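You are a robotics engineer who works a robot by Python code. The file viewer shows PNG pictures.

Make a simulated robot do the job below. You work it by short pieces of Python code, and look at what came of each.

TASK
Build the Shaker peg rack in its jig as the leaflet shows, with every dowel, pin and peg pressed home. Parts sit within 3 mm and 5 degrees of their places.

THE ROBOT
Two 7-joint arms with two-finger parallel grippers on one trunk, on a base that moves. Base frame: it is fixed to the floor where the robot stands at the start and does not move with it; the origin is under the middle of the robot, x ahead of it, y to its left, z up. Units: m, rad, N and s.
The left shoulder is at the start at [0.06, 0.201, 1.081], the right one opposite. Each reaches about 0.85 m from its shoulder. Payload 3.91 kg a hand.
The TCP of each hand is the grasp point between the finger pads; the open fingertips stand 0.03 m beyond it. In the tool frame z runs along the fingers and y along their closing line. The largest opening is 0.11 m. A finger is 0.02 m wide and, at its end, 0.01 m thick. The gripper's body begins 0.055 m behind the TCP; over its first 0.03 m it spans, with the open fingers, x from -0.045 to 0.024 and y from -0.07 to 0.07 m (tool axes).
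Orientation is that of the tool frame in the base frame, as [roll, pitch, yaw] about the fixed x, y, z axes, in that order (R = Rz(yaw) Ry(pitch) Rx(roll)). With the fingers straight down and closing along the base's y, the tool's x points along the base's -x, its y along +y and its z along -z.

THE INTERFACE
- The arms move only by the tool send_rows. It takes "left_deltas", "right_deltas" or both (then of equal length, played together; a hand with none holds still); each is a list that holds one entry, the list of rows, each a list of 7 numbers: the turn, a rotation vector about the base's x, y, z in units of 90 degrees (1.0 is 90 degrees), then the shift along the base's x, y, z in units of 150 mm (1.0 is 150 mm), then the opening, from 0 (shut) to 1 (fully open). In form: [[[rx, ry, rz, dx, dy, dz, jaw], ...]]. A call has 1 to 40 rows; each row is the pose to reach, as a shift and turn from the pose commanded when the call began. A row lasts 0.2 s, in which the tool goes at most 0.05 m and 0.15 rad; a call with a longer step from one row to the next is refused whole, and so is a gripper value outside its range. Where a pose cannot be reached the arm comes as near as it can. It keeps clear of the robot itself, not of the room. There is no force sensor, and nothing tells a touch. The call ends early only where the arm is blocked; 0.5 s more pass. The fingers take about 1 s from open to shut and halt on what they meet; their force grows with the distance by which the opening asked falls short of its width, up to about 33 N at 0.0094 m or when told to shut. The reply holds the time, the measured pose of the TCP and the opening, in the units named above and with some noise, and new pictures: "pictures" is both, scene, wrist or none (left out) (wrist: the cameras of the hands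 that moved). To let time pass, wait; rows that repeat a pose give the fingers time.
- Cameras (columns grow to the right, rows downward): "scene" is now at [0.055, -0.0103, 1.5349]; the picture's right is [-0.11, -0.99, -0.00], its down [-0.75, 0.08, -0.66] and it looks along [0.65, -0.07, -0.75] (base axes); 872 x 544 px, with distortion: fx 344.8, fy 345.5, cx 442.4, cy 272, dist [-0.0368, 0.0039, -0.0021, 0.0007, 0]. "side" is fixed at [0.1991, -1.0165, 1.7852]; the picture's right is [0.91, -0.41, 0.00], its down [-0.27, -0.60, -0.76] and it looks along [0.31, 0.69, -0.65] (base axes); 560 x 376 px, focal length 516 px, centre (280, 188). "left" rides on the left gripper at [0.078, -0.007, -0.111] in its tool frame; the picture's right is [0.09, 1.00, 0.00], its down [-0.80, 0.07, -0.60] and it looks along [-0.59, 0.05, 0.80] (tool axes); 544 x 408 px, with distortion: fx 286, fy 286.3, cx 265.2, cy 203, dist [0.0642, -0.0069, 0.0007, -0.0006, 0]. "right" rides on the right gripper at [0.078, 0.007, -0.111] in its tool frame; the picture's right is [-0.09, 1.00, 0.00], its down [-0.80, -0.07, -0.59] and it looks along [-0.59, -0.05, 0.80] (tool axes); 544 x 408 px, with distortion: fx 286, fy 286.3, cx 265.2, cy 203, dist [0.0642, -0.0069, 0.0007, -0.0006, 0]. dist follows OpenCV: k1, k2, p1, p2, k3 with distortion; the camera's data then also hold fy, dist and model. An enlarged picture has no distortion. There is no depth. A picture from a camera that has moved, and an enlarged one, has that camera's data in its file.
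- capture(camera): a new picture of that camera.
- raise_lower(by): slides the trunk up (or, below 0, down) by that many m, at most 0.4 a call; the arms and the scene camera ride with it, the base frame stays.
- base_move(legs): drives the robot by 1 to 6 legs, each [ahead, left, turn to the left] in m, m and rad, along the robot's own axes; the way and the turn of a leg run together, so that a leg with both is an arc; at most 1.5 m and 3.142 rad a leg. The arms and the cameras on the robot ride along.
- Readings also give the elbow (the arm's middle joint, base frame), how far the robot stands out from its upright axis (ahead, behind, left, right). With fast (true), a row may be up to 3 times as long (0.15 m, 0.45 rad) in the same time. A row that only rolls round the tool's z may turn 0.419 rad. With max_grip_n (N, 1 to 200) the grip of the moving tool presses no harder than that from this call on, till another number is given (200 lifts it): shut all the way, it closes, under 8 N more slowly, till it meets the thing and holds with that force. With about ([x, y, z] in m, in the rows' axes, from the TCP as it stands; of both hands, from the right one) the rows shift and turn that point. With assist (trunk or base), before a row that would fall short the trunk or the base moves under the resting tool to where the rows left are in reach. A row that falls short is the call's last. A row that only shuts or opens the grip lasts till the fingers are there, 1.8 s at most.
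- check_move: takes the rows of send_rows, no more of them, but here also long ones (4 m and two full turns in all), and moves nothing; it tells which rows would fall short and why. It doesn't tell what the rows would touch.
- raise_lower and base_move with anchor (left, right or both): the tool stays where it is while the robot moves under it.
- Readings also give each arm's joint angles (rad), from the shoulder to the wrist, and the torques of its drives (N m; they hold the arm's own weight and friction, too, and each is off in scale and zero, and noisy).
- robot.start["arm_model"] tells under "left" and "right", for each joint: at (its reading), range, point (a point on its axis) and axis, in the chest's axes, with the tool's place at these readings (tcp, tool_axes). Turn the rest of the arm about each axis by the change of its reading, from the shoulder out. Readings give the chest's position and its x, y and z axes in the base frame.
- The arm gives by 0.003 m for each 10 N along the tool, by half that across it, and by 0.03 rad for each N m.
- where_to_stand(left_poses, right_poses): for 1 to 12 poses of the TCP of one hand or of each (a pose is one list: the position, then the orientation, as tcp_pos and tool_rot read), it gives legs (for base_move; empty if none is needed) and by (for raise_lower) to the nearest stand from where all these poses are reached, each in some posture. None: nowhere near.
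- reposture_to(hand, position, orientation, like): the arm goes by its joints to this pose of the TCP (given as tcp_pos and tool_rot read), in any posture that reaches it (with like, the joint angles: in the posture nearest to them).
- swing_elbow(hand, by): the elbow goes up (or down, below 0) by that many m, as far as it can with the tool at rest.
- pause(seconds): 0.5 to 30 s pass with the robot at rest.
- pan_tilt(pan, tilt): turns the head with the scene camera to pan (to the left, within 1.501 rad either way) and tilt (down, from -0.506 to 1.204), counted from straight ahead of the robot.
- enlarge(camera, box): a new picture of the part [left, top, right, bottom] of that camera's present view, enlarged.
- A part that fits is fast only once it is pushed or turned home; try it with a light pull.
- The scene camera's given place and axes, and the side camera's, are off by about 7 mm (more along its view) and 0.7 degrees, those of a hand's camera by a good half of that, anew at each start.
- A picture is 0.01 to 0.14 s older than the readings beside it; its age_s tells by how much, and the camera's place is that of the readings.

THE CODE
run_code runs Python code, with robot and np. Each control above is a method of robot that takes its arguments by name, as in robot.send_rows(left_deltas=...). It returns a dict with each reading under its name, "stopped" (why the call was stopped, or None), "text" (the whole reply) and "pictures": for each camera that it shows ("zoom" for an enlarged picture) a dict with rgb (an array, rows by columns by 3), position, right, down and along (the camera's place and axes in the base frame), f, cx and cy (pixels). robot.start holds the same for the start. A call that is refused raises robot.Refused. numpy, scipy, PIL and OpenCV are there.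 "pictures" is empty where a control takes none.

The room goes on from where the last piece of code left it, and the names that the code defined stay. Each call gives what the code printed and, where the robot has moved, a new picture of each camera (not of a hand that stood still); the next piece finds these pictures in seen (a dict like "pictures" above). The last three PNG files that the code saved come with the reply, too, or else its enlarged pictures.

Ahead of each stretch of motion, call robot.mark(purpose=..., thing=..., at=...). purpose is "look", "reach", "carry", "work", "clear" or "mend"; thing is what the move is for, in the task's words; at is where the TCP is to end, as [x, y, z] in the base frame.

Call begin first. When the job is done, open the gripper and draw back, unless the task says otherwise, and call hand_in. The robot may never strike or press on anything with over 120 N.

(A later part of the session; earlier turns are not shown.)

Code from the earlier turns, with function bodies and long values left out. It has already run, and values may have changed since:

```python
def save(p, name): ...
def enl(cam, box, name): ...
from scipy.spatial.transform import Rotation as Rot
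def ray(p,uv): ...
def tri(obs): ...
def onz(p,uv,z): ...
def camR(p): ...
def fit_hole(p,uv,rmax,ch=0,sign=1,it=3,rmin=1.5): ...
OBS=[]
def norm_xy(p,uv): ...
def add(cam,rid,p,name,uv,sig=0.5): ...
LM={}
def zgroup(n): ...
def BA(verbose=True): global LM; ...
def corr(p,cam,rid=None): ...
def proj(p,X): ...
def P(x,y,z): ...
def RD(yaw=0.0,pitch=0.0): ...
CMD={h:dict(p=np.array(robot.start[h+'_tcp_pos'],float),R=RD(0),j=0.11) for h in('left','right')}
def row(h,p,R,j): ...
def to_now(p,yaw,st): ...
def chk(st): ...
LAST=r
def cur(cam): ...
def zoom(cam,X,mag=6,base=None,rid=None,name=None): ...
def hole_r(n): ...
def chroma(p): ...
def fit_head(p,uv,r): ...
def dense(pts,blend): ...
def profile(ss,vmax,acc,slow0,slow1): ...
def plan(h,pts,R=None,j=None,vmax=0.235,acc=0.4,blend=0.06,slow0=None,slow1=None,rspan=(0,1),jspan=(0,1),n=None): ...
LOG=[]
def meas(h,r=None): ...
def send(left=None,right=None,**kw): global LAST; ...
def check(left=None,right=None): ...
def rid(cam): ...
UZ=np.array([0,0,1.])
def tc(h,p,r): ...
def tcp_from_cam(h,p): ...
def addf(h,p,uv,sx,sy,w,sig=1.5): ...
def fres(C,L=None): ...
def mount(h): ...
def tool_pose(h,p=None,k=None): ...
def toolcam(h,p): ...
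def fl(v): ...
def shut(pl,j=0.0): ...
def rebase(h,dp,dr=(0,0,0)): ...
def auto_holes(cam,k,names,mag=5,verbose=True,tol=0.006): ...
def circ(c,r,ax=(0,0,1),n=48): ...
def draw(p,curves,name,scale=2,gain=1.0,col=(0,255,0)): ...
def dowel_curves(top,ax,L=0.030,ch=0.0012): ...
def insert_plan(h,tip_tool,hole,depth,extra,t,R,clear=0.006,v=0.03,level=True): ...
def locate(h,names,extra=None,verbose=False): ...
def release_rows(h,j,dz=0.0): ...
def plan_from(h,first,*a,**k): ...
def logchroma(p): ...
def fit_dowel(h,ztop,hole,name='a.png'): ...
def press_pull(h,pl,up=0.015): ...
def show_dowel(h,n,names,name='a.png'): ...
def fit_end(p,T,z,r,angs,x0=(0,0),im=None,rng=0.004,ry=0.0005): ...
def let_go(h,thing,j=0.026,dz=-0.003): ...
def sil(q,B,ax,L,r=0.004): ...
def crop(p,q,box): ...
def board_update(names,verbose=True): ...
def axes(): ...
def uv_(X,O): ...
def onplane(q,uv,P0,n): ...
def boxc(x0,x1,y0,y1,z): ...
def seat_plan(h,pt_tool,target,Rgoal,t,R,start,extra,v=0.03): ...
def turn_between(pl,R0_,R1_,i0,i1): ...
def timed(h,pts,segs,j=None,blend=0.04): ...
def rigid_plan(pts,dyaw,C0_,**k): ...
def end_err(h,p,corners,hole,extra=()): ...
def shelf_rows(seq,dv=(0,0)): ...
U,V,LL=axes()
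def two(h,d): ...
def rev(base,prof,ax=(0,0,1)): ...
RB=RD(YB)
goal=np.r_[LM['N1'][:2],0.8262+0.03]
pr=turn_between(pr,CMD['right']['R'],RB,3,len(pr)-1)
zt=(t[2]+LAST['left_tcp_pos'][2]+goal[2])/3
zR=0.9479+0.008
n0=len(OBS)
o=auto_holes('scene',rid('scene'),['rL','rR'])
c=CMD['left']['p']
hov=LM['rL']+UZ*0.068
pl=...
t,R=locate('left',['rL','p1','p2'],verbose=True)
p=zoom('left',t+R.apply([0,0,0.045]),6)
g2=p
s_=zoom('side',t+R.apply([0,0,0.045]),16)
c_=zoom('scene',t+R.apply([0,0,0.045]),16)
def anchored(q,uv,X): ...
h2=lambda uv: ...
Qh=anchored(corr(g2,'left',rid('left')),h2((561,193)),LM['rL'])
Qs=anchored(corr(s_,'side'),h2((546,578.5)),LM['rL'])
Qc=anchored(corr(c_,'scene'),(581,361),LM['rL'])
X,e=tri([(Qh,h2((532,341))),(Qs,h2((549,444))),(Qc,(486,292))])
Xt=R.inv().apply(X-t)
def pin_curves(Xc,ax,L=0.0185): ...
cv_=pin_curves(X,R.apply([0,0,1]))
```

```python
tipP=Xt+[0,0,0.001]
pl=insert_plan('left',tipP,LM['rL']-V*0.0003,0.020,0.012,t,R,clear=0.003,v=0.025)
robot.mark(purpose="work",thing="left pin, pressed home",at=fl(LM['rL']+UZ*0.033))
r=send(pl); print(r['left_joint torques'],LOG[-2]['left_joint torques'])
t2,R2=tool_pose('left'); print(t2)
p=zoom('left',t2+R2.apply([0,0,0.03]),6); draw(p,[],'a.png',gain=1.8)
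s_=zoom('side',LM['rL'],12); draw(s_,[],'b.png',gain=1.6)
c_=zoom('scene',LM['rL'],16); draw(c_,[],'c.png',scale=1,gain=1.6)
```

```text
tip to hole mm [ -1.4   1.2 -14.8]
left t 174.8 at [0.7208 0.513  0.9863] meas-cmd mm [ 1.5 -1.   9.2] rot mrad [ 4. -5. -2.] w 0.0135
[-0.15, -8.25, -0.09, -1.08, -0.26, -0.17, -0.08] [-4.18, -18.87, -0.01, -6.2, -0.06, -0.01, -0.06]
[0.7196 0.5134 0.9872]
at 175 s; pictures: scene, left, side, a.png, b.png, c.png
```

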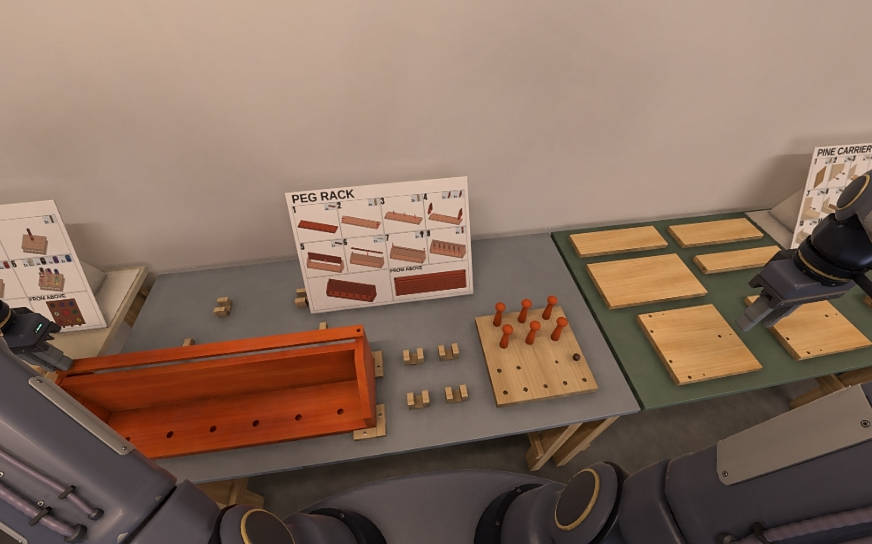

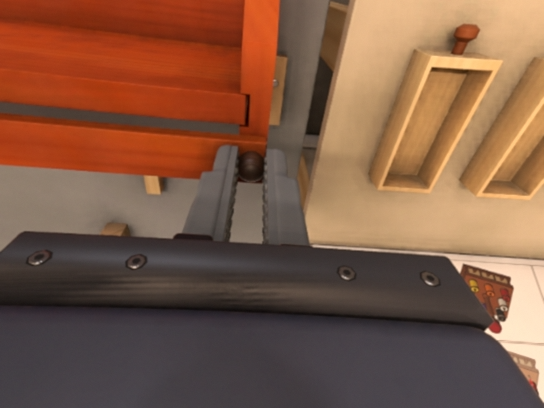

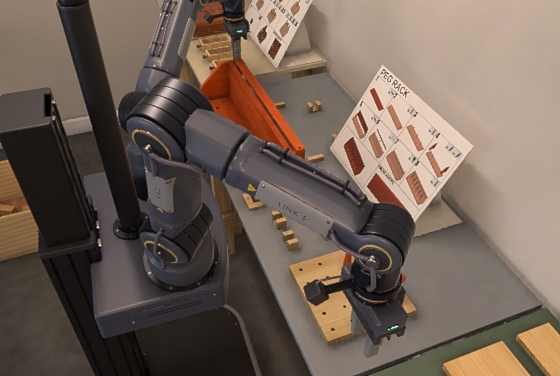

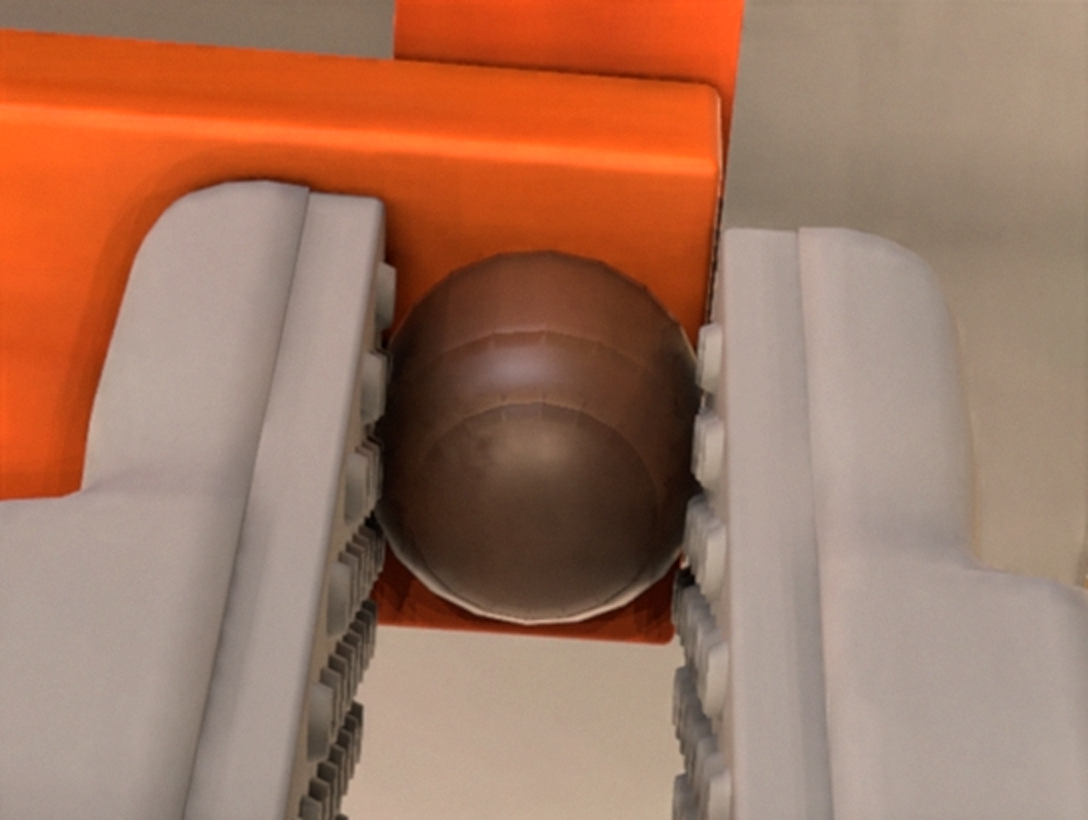

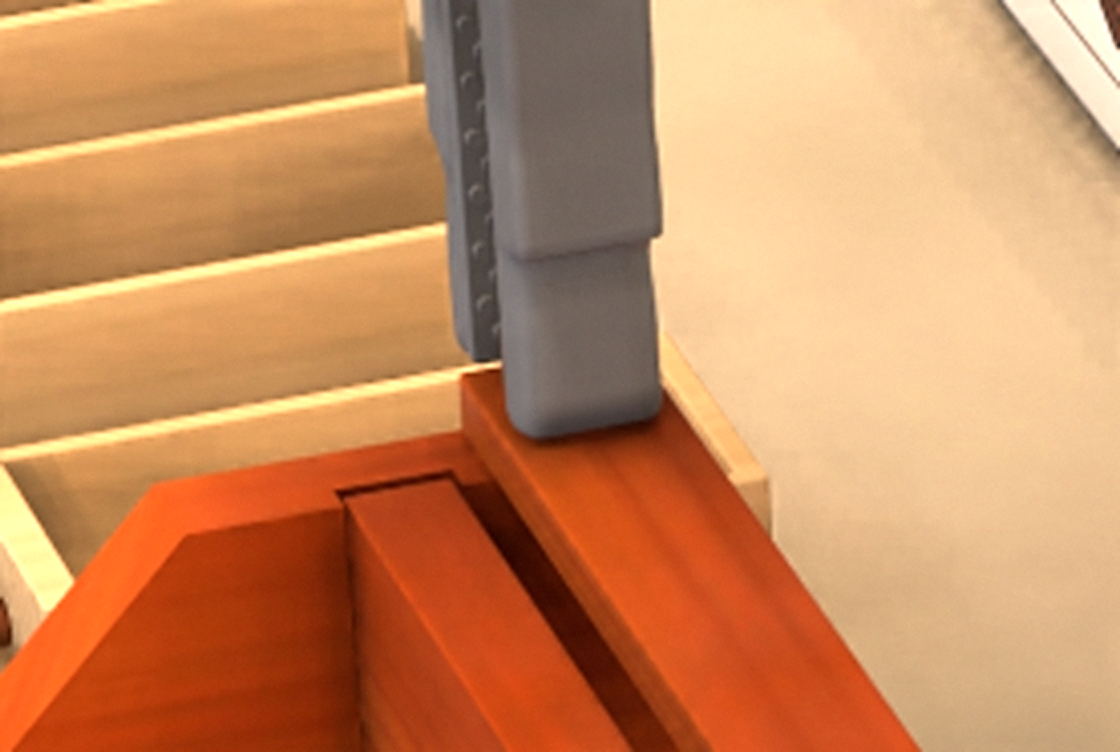

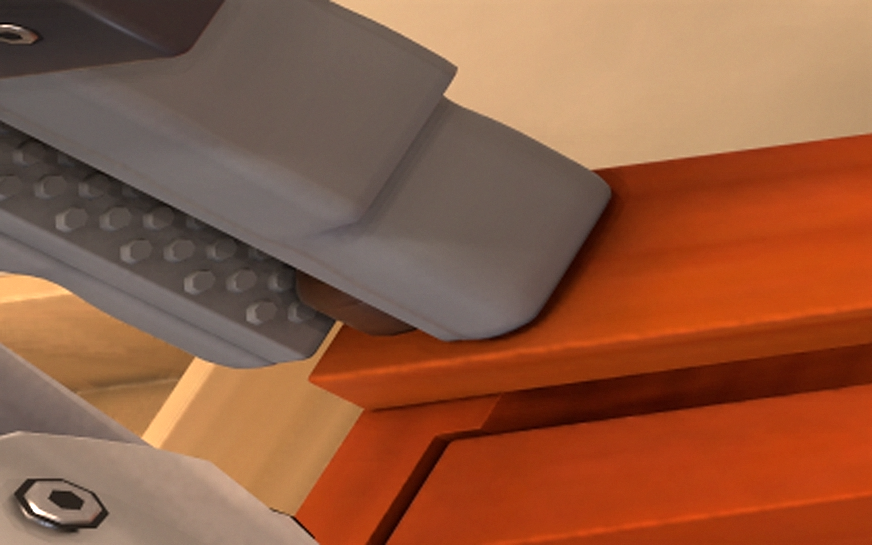

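```python
c=CMD['left']['p']
robot.mark(purpose="work",thing="left pin, light pull",at=fl([c[0],c[1],0.989]))
r=send(plan('left',[[c[0],c[1],0.9905]],vmax=0.05)); print(r['left_joint torques'])
t2,R2=tool_pose('left'); print(t2)
p=zoom('left',t2+R2.apply([0,0,0.03]),6); draw(p,[],'a.png',gain=1.8)
s_=zoom('side',LM['rL'],12); draw(s_,[],'b.png',gain=1.6)
c_=zoom('scene',LM['rL'],16); draw(c_,[],'c.png',scale=1,gain=1.6)
```

```text
left t 175.6 at [0.7183 0.5147 0.9898] meas-cmd mm [-1.   0.7 -0.7] rot mrad [-0.  1.  1.] w 0.0134
[-4.15, -19.5, 0.04, -6.88, -0.16, 0.09, -0.09]
[0.7196 0.5154 0.9901]
at 176 s; pictures: scene, side, a.png, b.png, c.png
```

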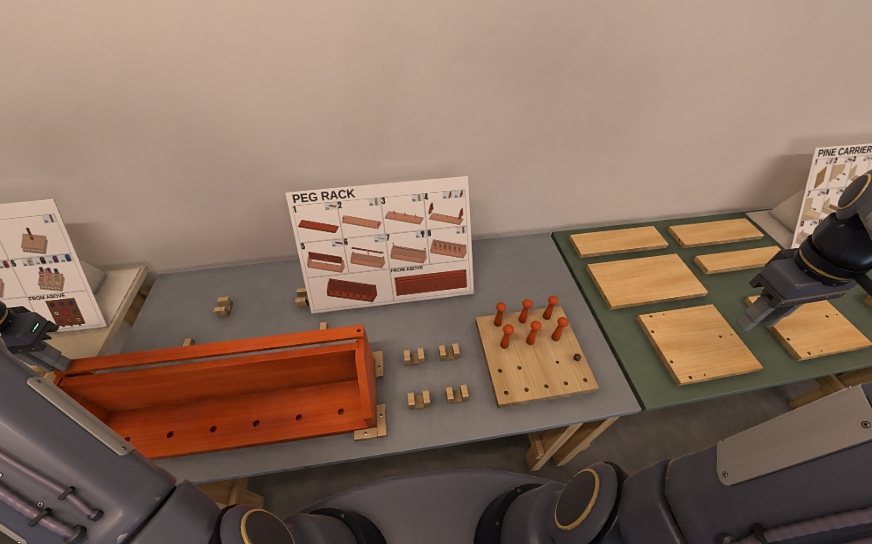

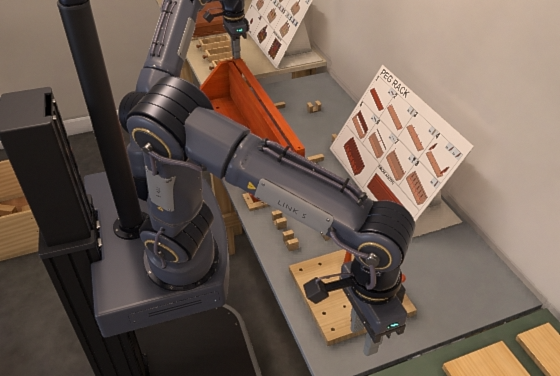

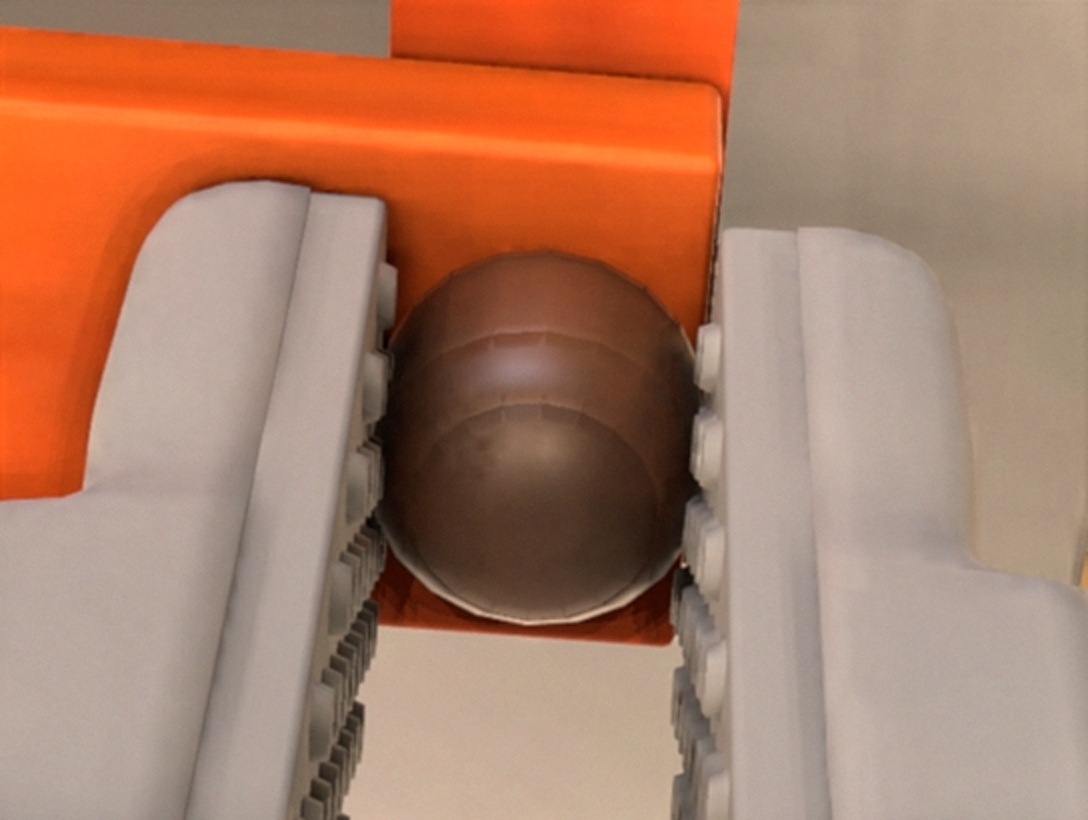

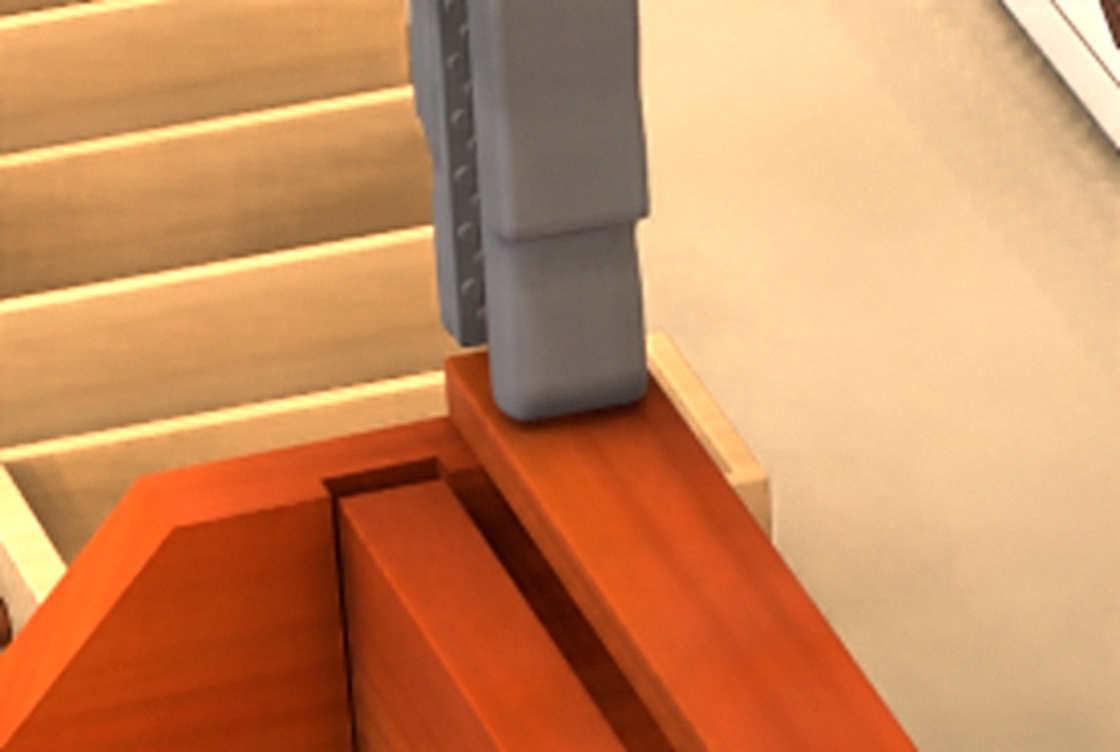

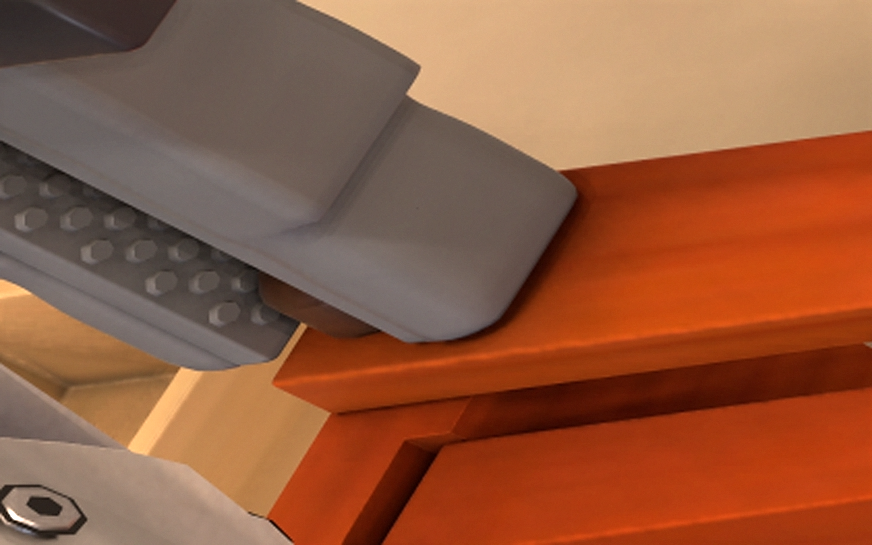

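```python
c=CMD['left']['p']; d=np.array([0.0010,-0.0012,0])
robot.mark(purpose="work",thing="left pin, side pressed back down",at=fl([c[0],c[1],0.9867]))
r=send(plan('left',[np.r_[(c+d)[:2],0.9815]],vmax=0.04))
let_go('left','left pin',j=0.034,dz=0.006)
n0=len(OBS); o=auto_holes('scene',rid('scene'),['rR','p5','p6']); del OBS[n0:]
t2,R2=tool_pose('left')
p=zoom('left',t2+R2.apply([0,0,0.03]),4); draw(p,[],'a.png',gain=1.8)
s_=zoom('side',LM['rL']-UZ*0.06-V*0.04,5); draw(s_,[],'b.png',gain=1.6)
c_=zoom('scene',LM['rR'],16); draw(c_,[],'c.png',scale=1,gain=1.8)
```

```text
left t 176.3 at [0.7203 0.513  0.9868] meas-cmd mm [-0.   0.2  5.3] rot mrad [ 5. -4. -3.] w 0.0134
left t 177.0 at [0.7203 0.5127 0.9869] meas-cmd mm [-0.  -0.1 -0.6] rot mrad [-2.  1. -1.] w 0.0337
scene rR off mm [0.2 0.8] dia 7.88 0.05 1.0 True
scene p5 off mm [ 0.1 -0. ] dia 12.90 0.07 1.0 True
scene p6 off mm [0.1 0. ] dia 12.89 0.06 1.0 True
at 177 s; pictures: scene, left, side, a.png, b.png, c.png
```

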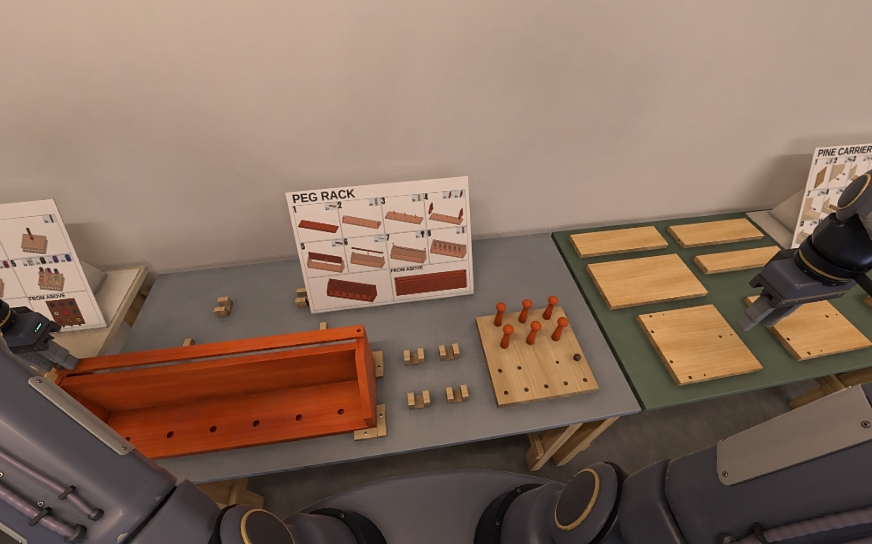

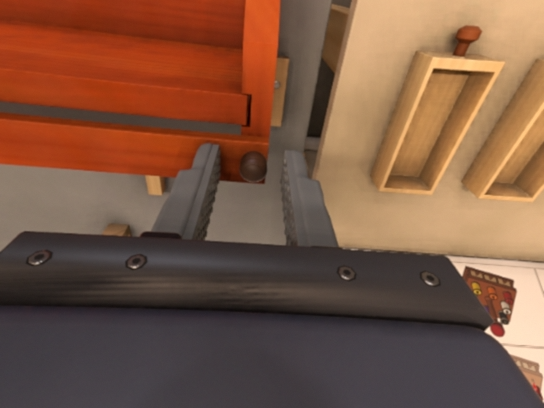

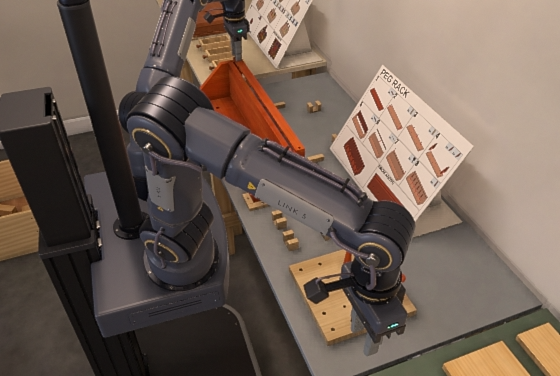

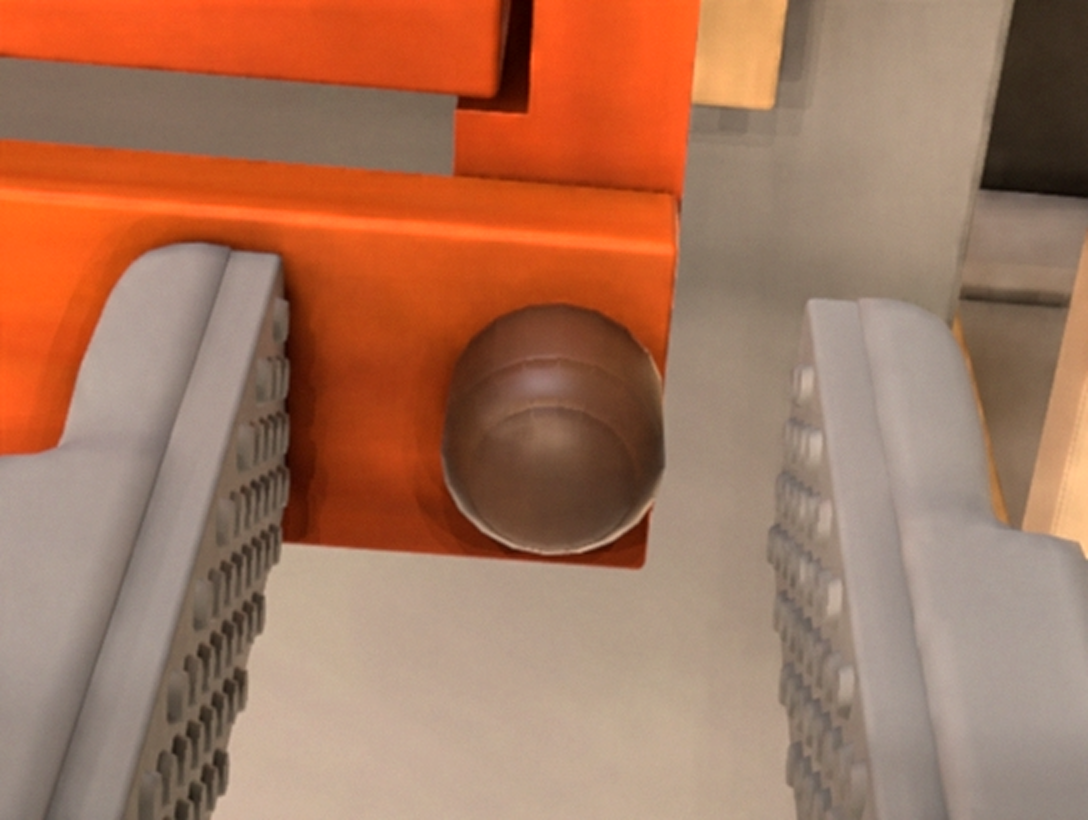

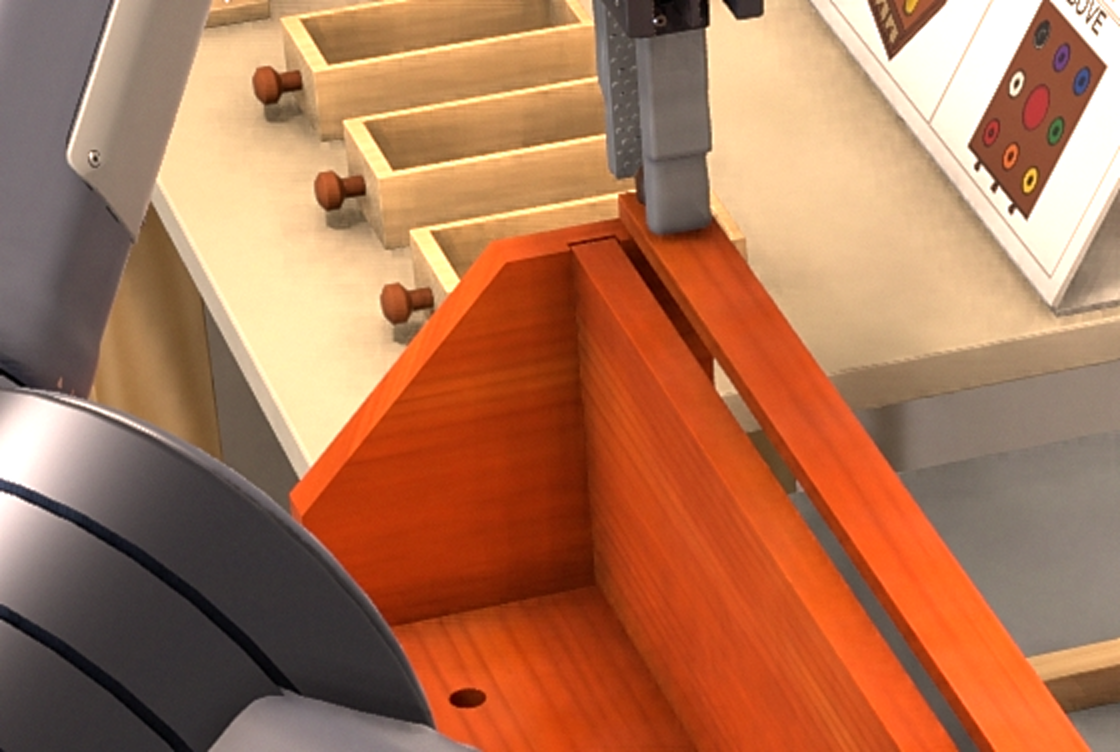

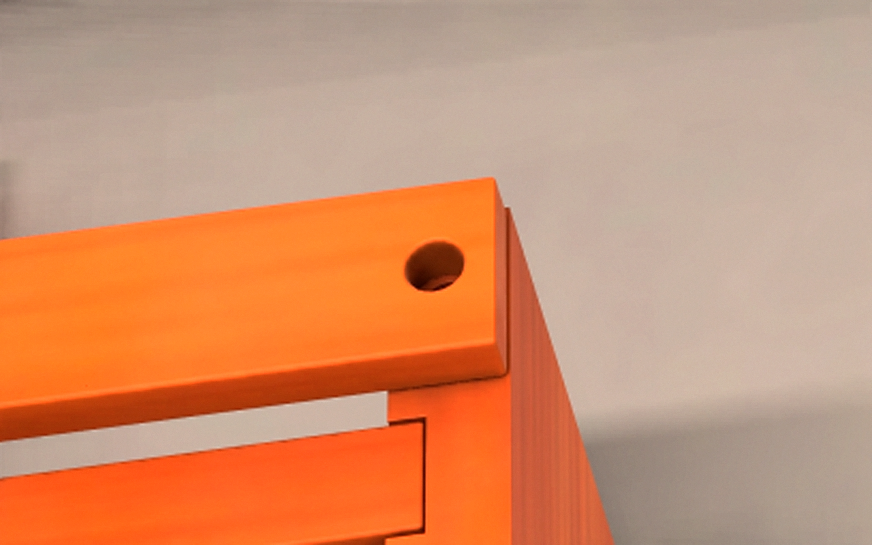

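```python
for n,(p,c) in o.items():
    if n=='rR': LM[n]=onz(corr(p,'scene'),c,zR)
c=CMD['left']['p']; WAITL=np.array([0.64,0.44,1.06])
pl=plan('left',[[c[0],c[1],1.05],WAITL],RB,blend=0.04)
goal=np.r_[LM['N2'][:2],0.8262+0.03]+[0,-0.0003,0.0003]
pr=plan('right',[[goal[0],goal[1],0.98],goal],RB,0.032,blend=0.08,slow1=(0.015,0.06))
print(len(pl),len(pr),check(pl,pr))
robot.mark(purpose="reach",thing="right pin",at=fl(goal))
send(pl,shut(pr))
t,R=tool_pose('right'); print(t)
assert 0.011<LAST['right_gripper_width']<0.016
c=CMD['right']['p']; hov=LM['rR']+UZ*0.070
pr=plan('right',[[c[0],c[1],0.99],[0.665,-0.2,1.05],[hov[0],hov[1],1.06],hov],RB,blend=[0.06,0.08,0.03],slow0=(0.015,0.06))
print(len(pr),check(None,pr))
robot.mark(purpose="carry",thing="right pin",at=fl(hov))
send(None,pr)
t,R=locate('right',['rR'],verbose=True)
g2=zoom('right',t+R.apply([0,0,0.05]),6); draw(g2,[],'a.png',gain=2.2)
s_=zoom('side',t+R.apply([0,0,0.055]),16); draw(s_,[],'b.png',gain=1.6)
c_=zoom('scene',t+R.apply([0,0,0.055]),16); draw(c_,[],'c.png',scale=1,gain=1.6)
```

```text
7 12 every row is in reach
left t 180.5 at [0.6416 0.4396 1.0588] meas-cmd mm [ 1.6 -0.4 -1.2] rot mrad [-3.  1. -1.] w 0.0337
right t 180.5 at [ 0.61   -0.4815  0.8569] meas-cmd mm [0.4 1.8 0.4] rot mrad [-5. -1. -1.] w 0.0137
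[ 0.6102 -0.482   0.8581]
17 every row is in reach
right t 184.8 at [ 0.6954 -0.0318  1.0267] meas-cmd mm [ 1.8 -1.3  0.8] rot mrad [-3. -1. -1.] w 0.0137
right rR off mm [ 1.1 -2.3] dia 7.77 0.16 0.93 True
right72 ['rR'] fix [ 1.7 -1.  -0.2  1.   1.6  0.3] res 0.2 tcp [ 0.6945 -0.0319  1.0285] [-3.1393 -0.0029  3.0888]
at 185 s; pictures: scene, right, left, side, a.png, b.png, c.png
```

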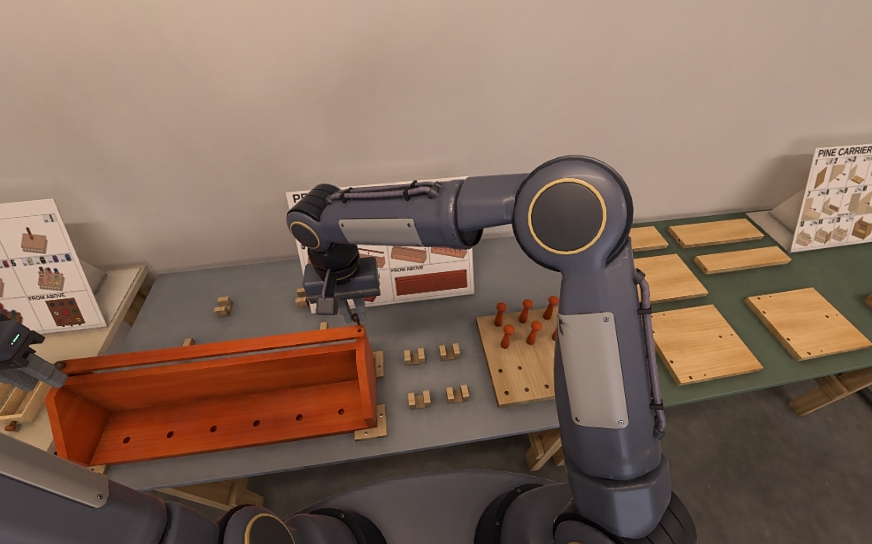

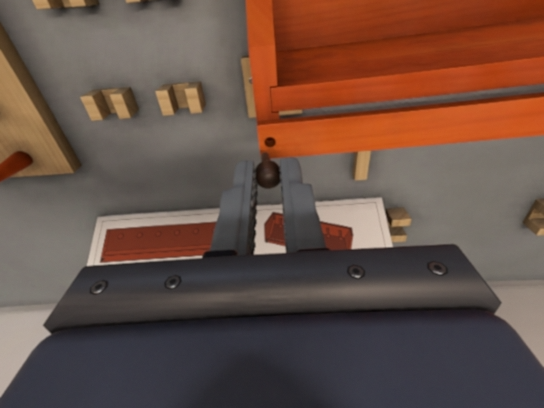

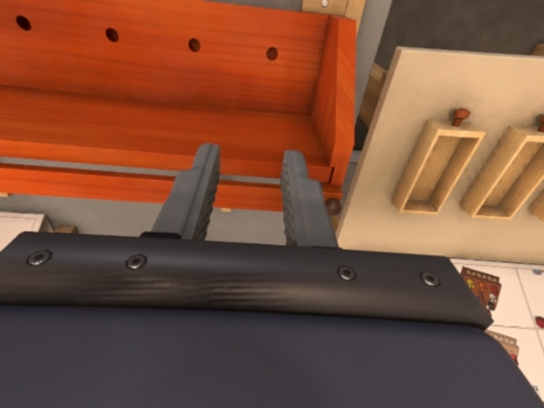

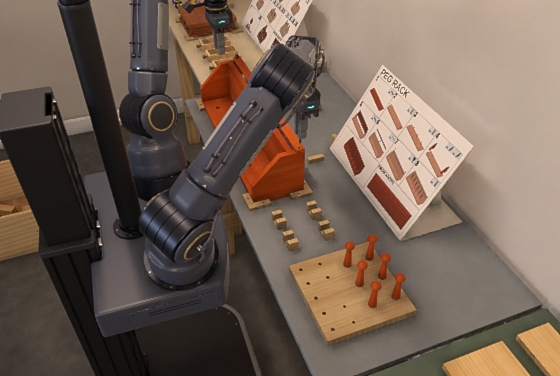

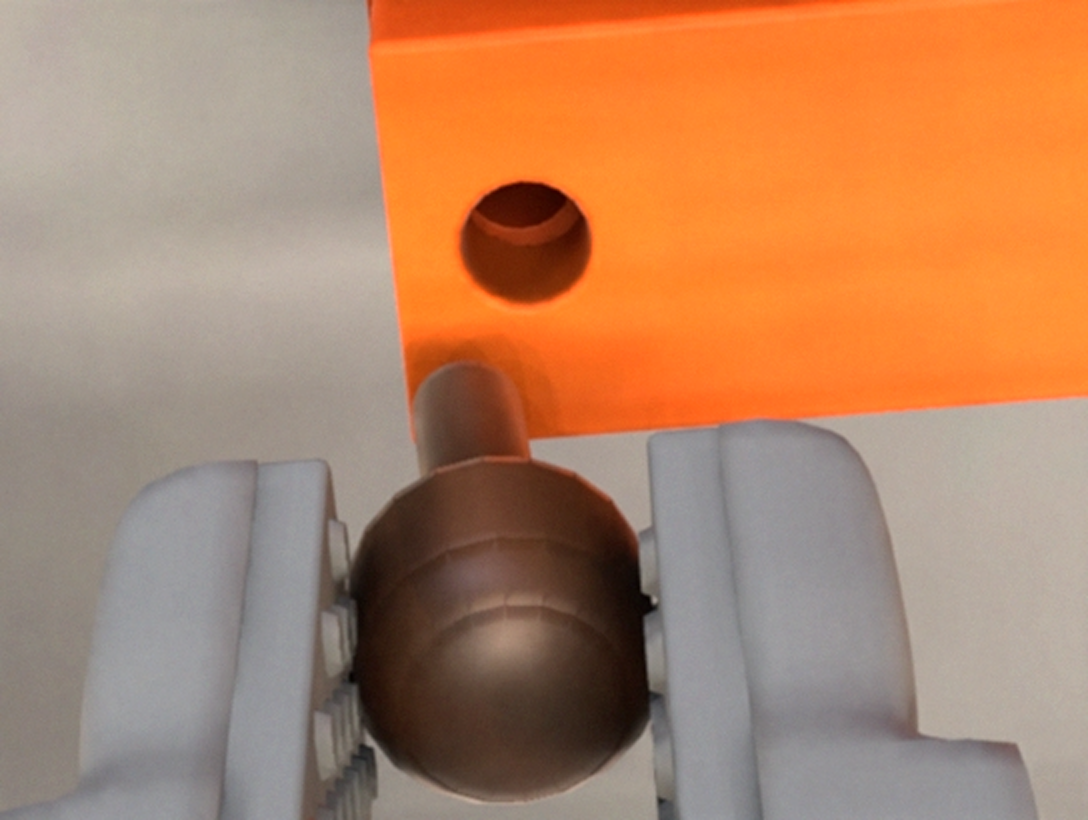

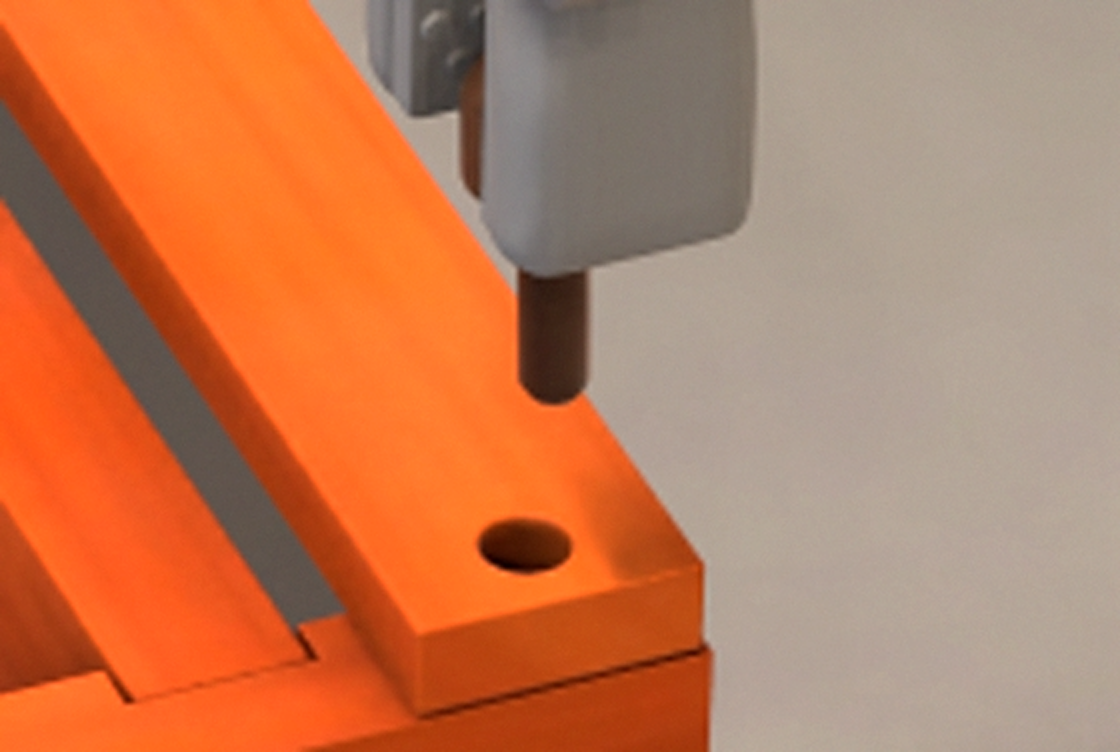

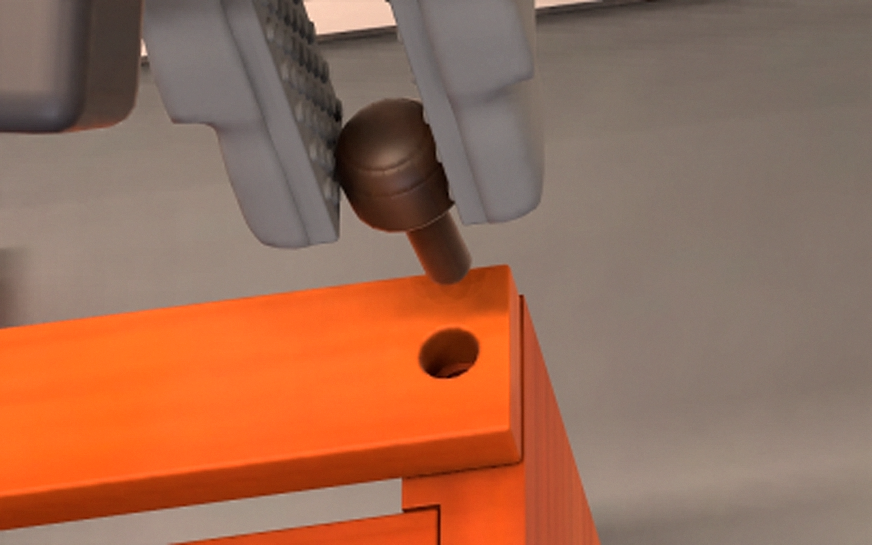

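```python
Qh=anchored(corr(g2,'right',rid('right')),h2((526,242)),LM['rR']); Qs=anchored(corr(s_,'side'),h2((525,545.5)),LM['rR']); Qc=anchored(corr(c_,'scene'),(448.5,352.5),LM['rR'])
X,e=tri([(Qh,h2((468,412))),(Qs,h2((553,381))),(Qc,(448,265))]); print(uv_(X,LM['rR']),e,'tool',R.inv().apply(X-t))
Hd=onz(Qh,h2((498,588)),X[2]+0.019); print('head',uv_(Hd,X), 'scene',uv_(onz(Qc,(401,187),X[2]+0.019),X))
ax=(X-Hd)/np.linalg.norm(X-Hd); print('lean deg U,V',np.degrees([ax@U,ax@V]))
cv_=pin_curves(X,ax,0.019)+sil(Qs,X,-ax,0.019,0.003)
draw(g2,[(Qh,c) for c in cv_[:4]+[circ(LM['rR']-UZ*0.008,0.00325)]],'a.png',gain=2.2); draw(s_,[(Qs,c) for c in cv_],'b.png',gain=1.6); draw(c_,[(Qc,c) for c in cv_[:4]],'c.png',scale=1,gain=1.6)
```

```text
[-3.3795  0.7502 19.077 ] [0.0002, 0.0002, 0.0001] tool [ 0.     -0.0019  0.0535]
head [ 1.5167  0.3189 19.    ] scene [ 2.5649 -0.2142 19.    ]
lean deg U,V [-4.5586 -0.9584]
at 185 s; pictures: a.png, b.png, c.png
```

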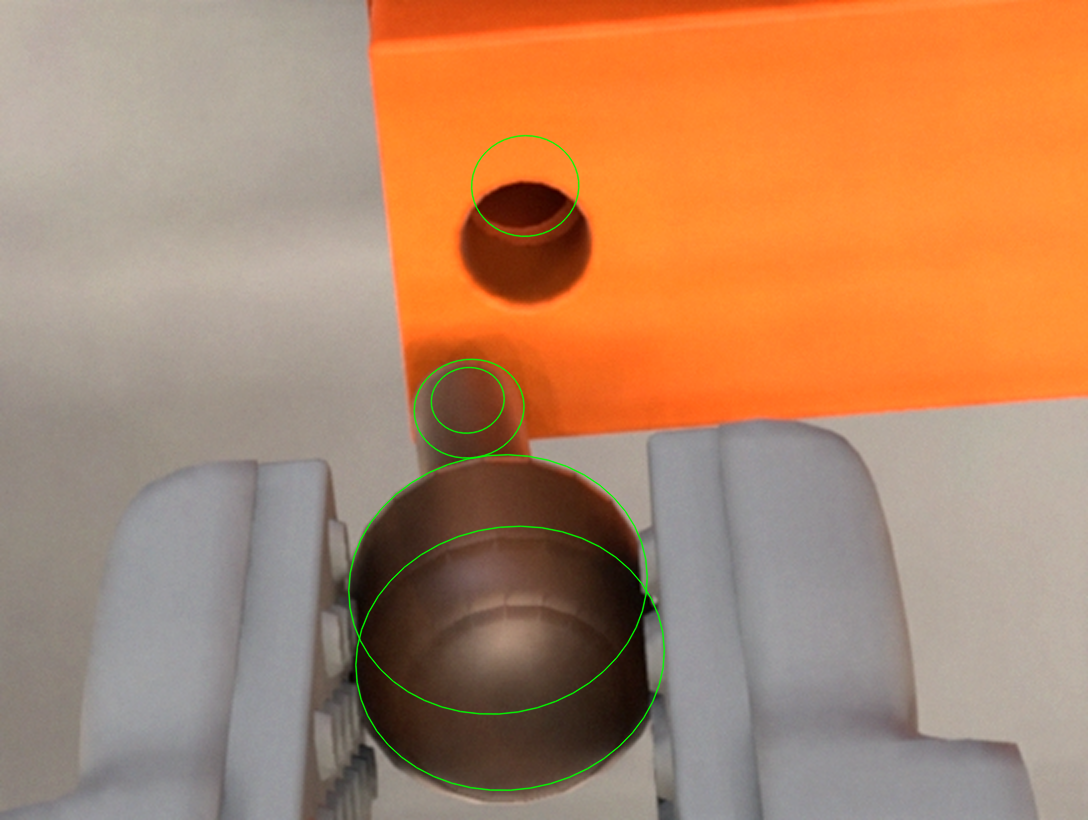

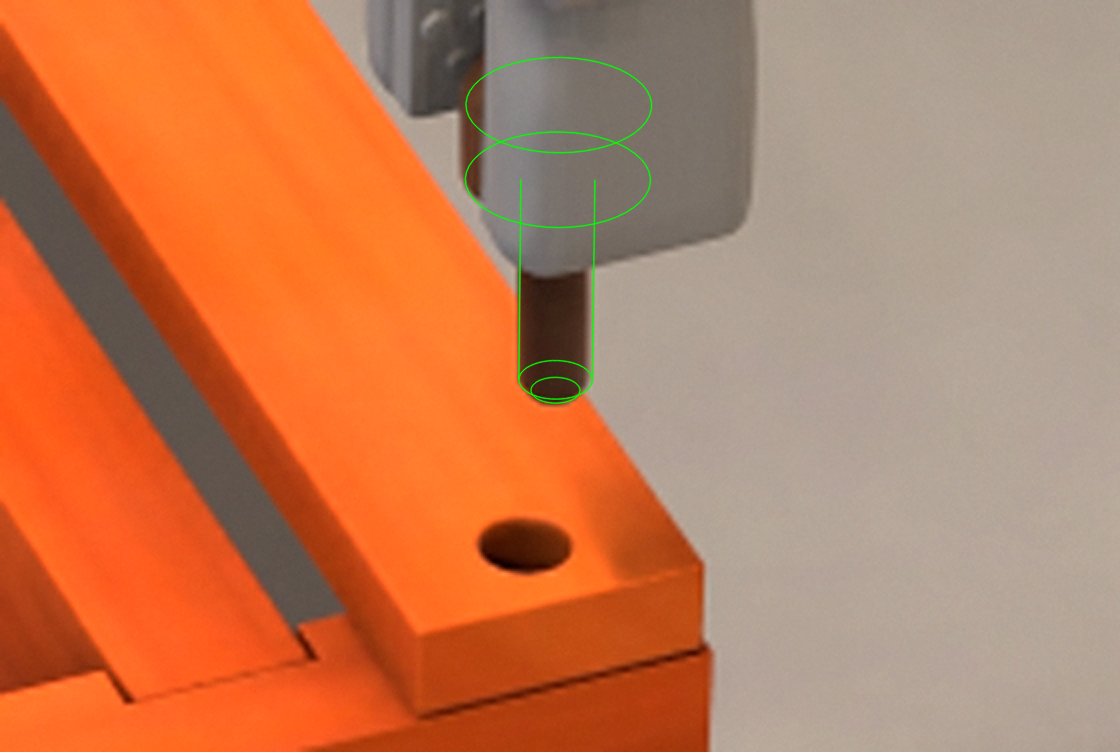

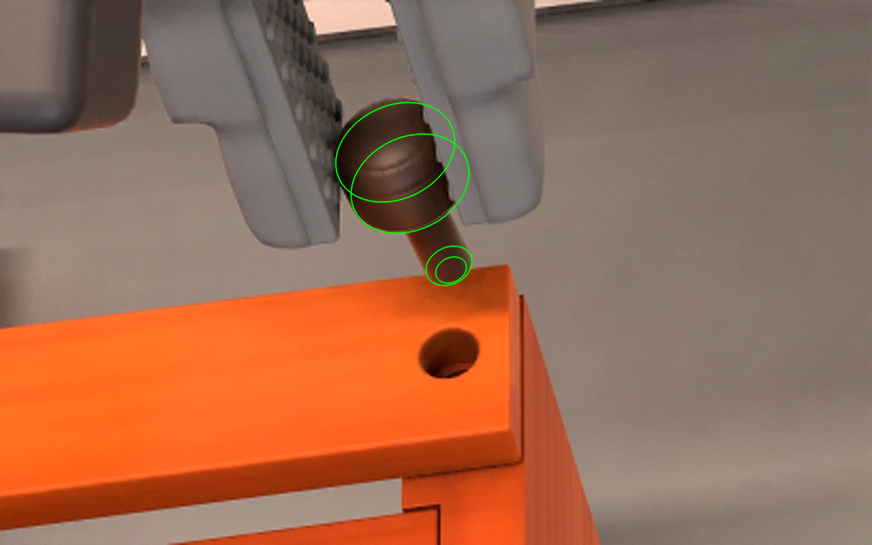

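```python
axw=np.array([np.radians(-4.0)*U+np.radians(-0.4)*V-UZ])[0]; axw/=np.linalg.norm(axw)
dR=Rot.from_rotvec(np.cross(axw,-UZ)); Rg=dR*R
tipP=R.inv().apply(X+axw*0.001-t)
tgt=LM['rR']-V*0.0005-U*0.0002-UZ*0.020
pr=seat_plan('right',tipP,tgt,Rg,t,R,0.0225,0.012,v=0.025)
for x in pr: print(x[0]+x[1].apply(tipP)-(CMD['right']['p']+CMD['right']['R'].apply(tipP))+X+axw*0.001-LM['rR'])
robot.mark(purpose="work",thing="right pin, pressed home",at=fl(LM['rR']+UZ*0.034))
r=send(None,pr); print(r['right_joint torques'],LOG[-2]['right_joint torques'])
t2,R2=tool_pose('right'); print(t2)
p=zoom('right',t2+R2.apply([0,0,0.03]),6); draw(p,[],'a.png',gain=2.2)
s_=zoom('side',LM['rR'],12); draw(s_,[],'b.png',gain=1.6)
c_=zoom('scene',LM['rR'],16); draw(c_,[],'c.png',scale=1,gain=1.6)
```

```text
to go mm [ -1.6  -0.5 -38.1] turn mrad [ 69.2 -10.5  -0. ]
[ 0.0003 -0.0023  0.0142]
[-0.0005 -0.0005  0.0059]
[-0.0005 -0.0002  0.001 ]
[-0.0005 -0.0002 -0.004 ]
[-0.0005 -0.0002 -0.0089]
[-0.0005 -0.0002 -0.0138]
[-0.0005 -0.0002 -0.0188]
[-0.0005 -0.0002 -0.0237]
[-0.0005 -0.0002 -0.0286]
[-0.0005 -0.0002 -0.032 ]
right t 187.3 at [ 0.6949 -0.0309  0.9865] meas-cmd mm [ 2.9  0.  10.7] rot mrad [-1. -7. -4.] w 0.0132
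[-3.33, -3.53, 0.78, 0.76, 0.73, 0.16, 0.05] [-4.06, -15.76, 3.24, -5.56, 0.08, 0.0, 0.03]
[ 0.6942 -0.0309  0.9873]
at 187 s; pictures: scene, right, side, a.png, b.png, c.png
```

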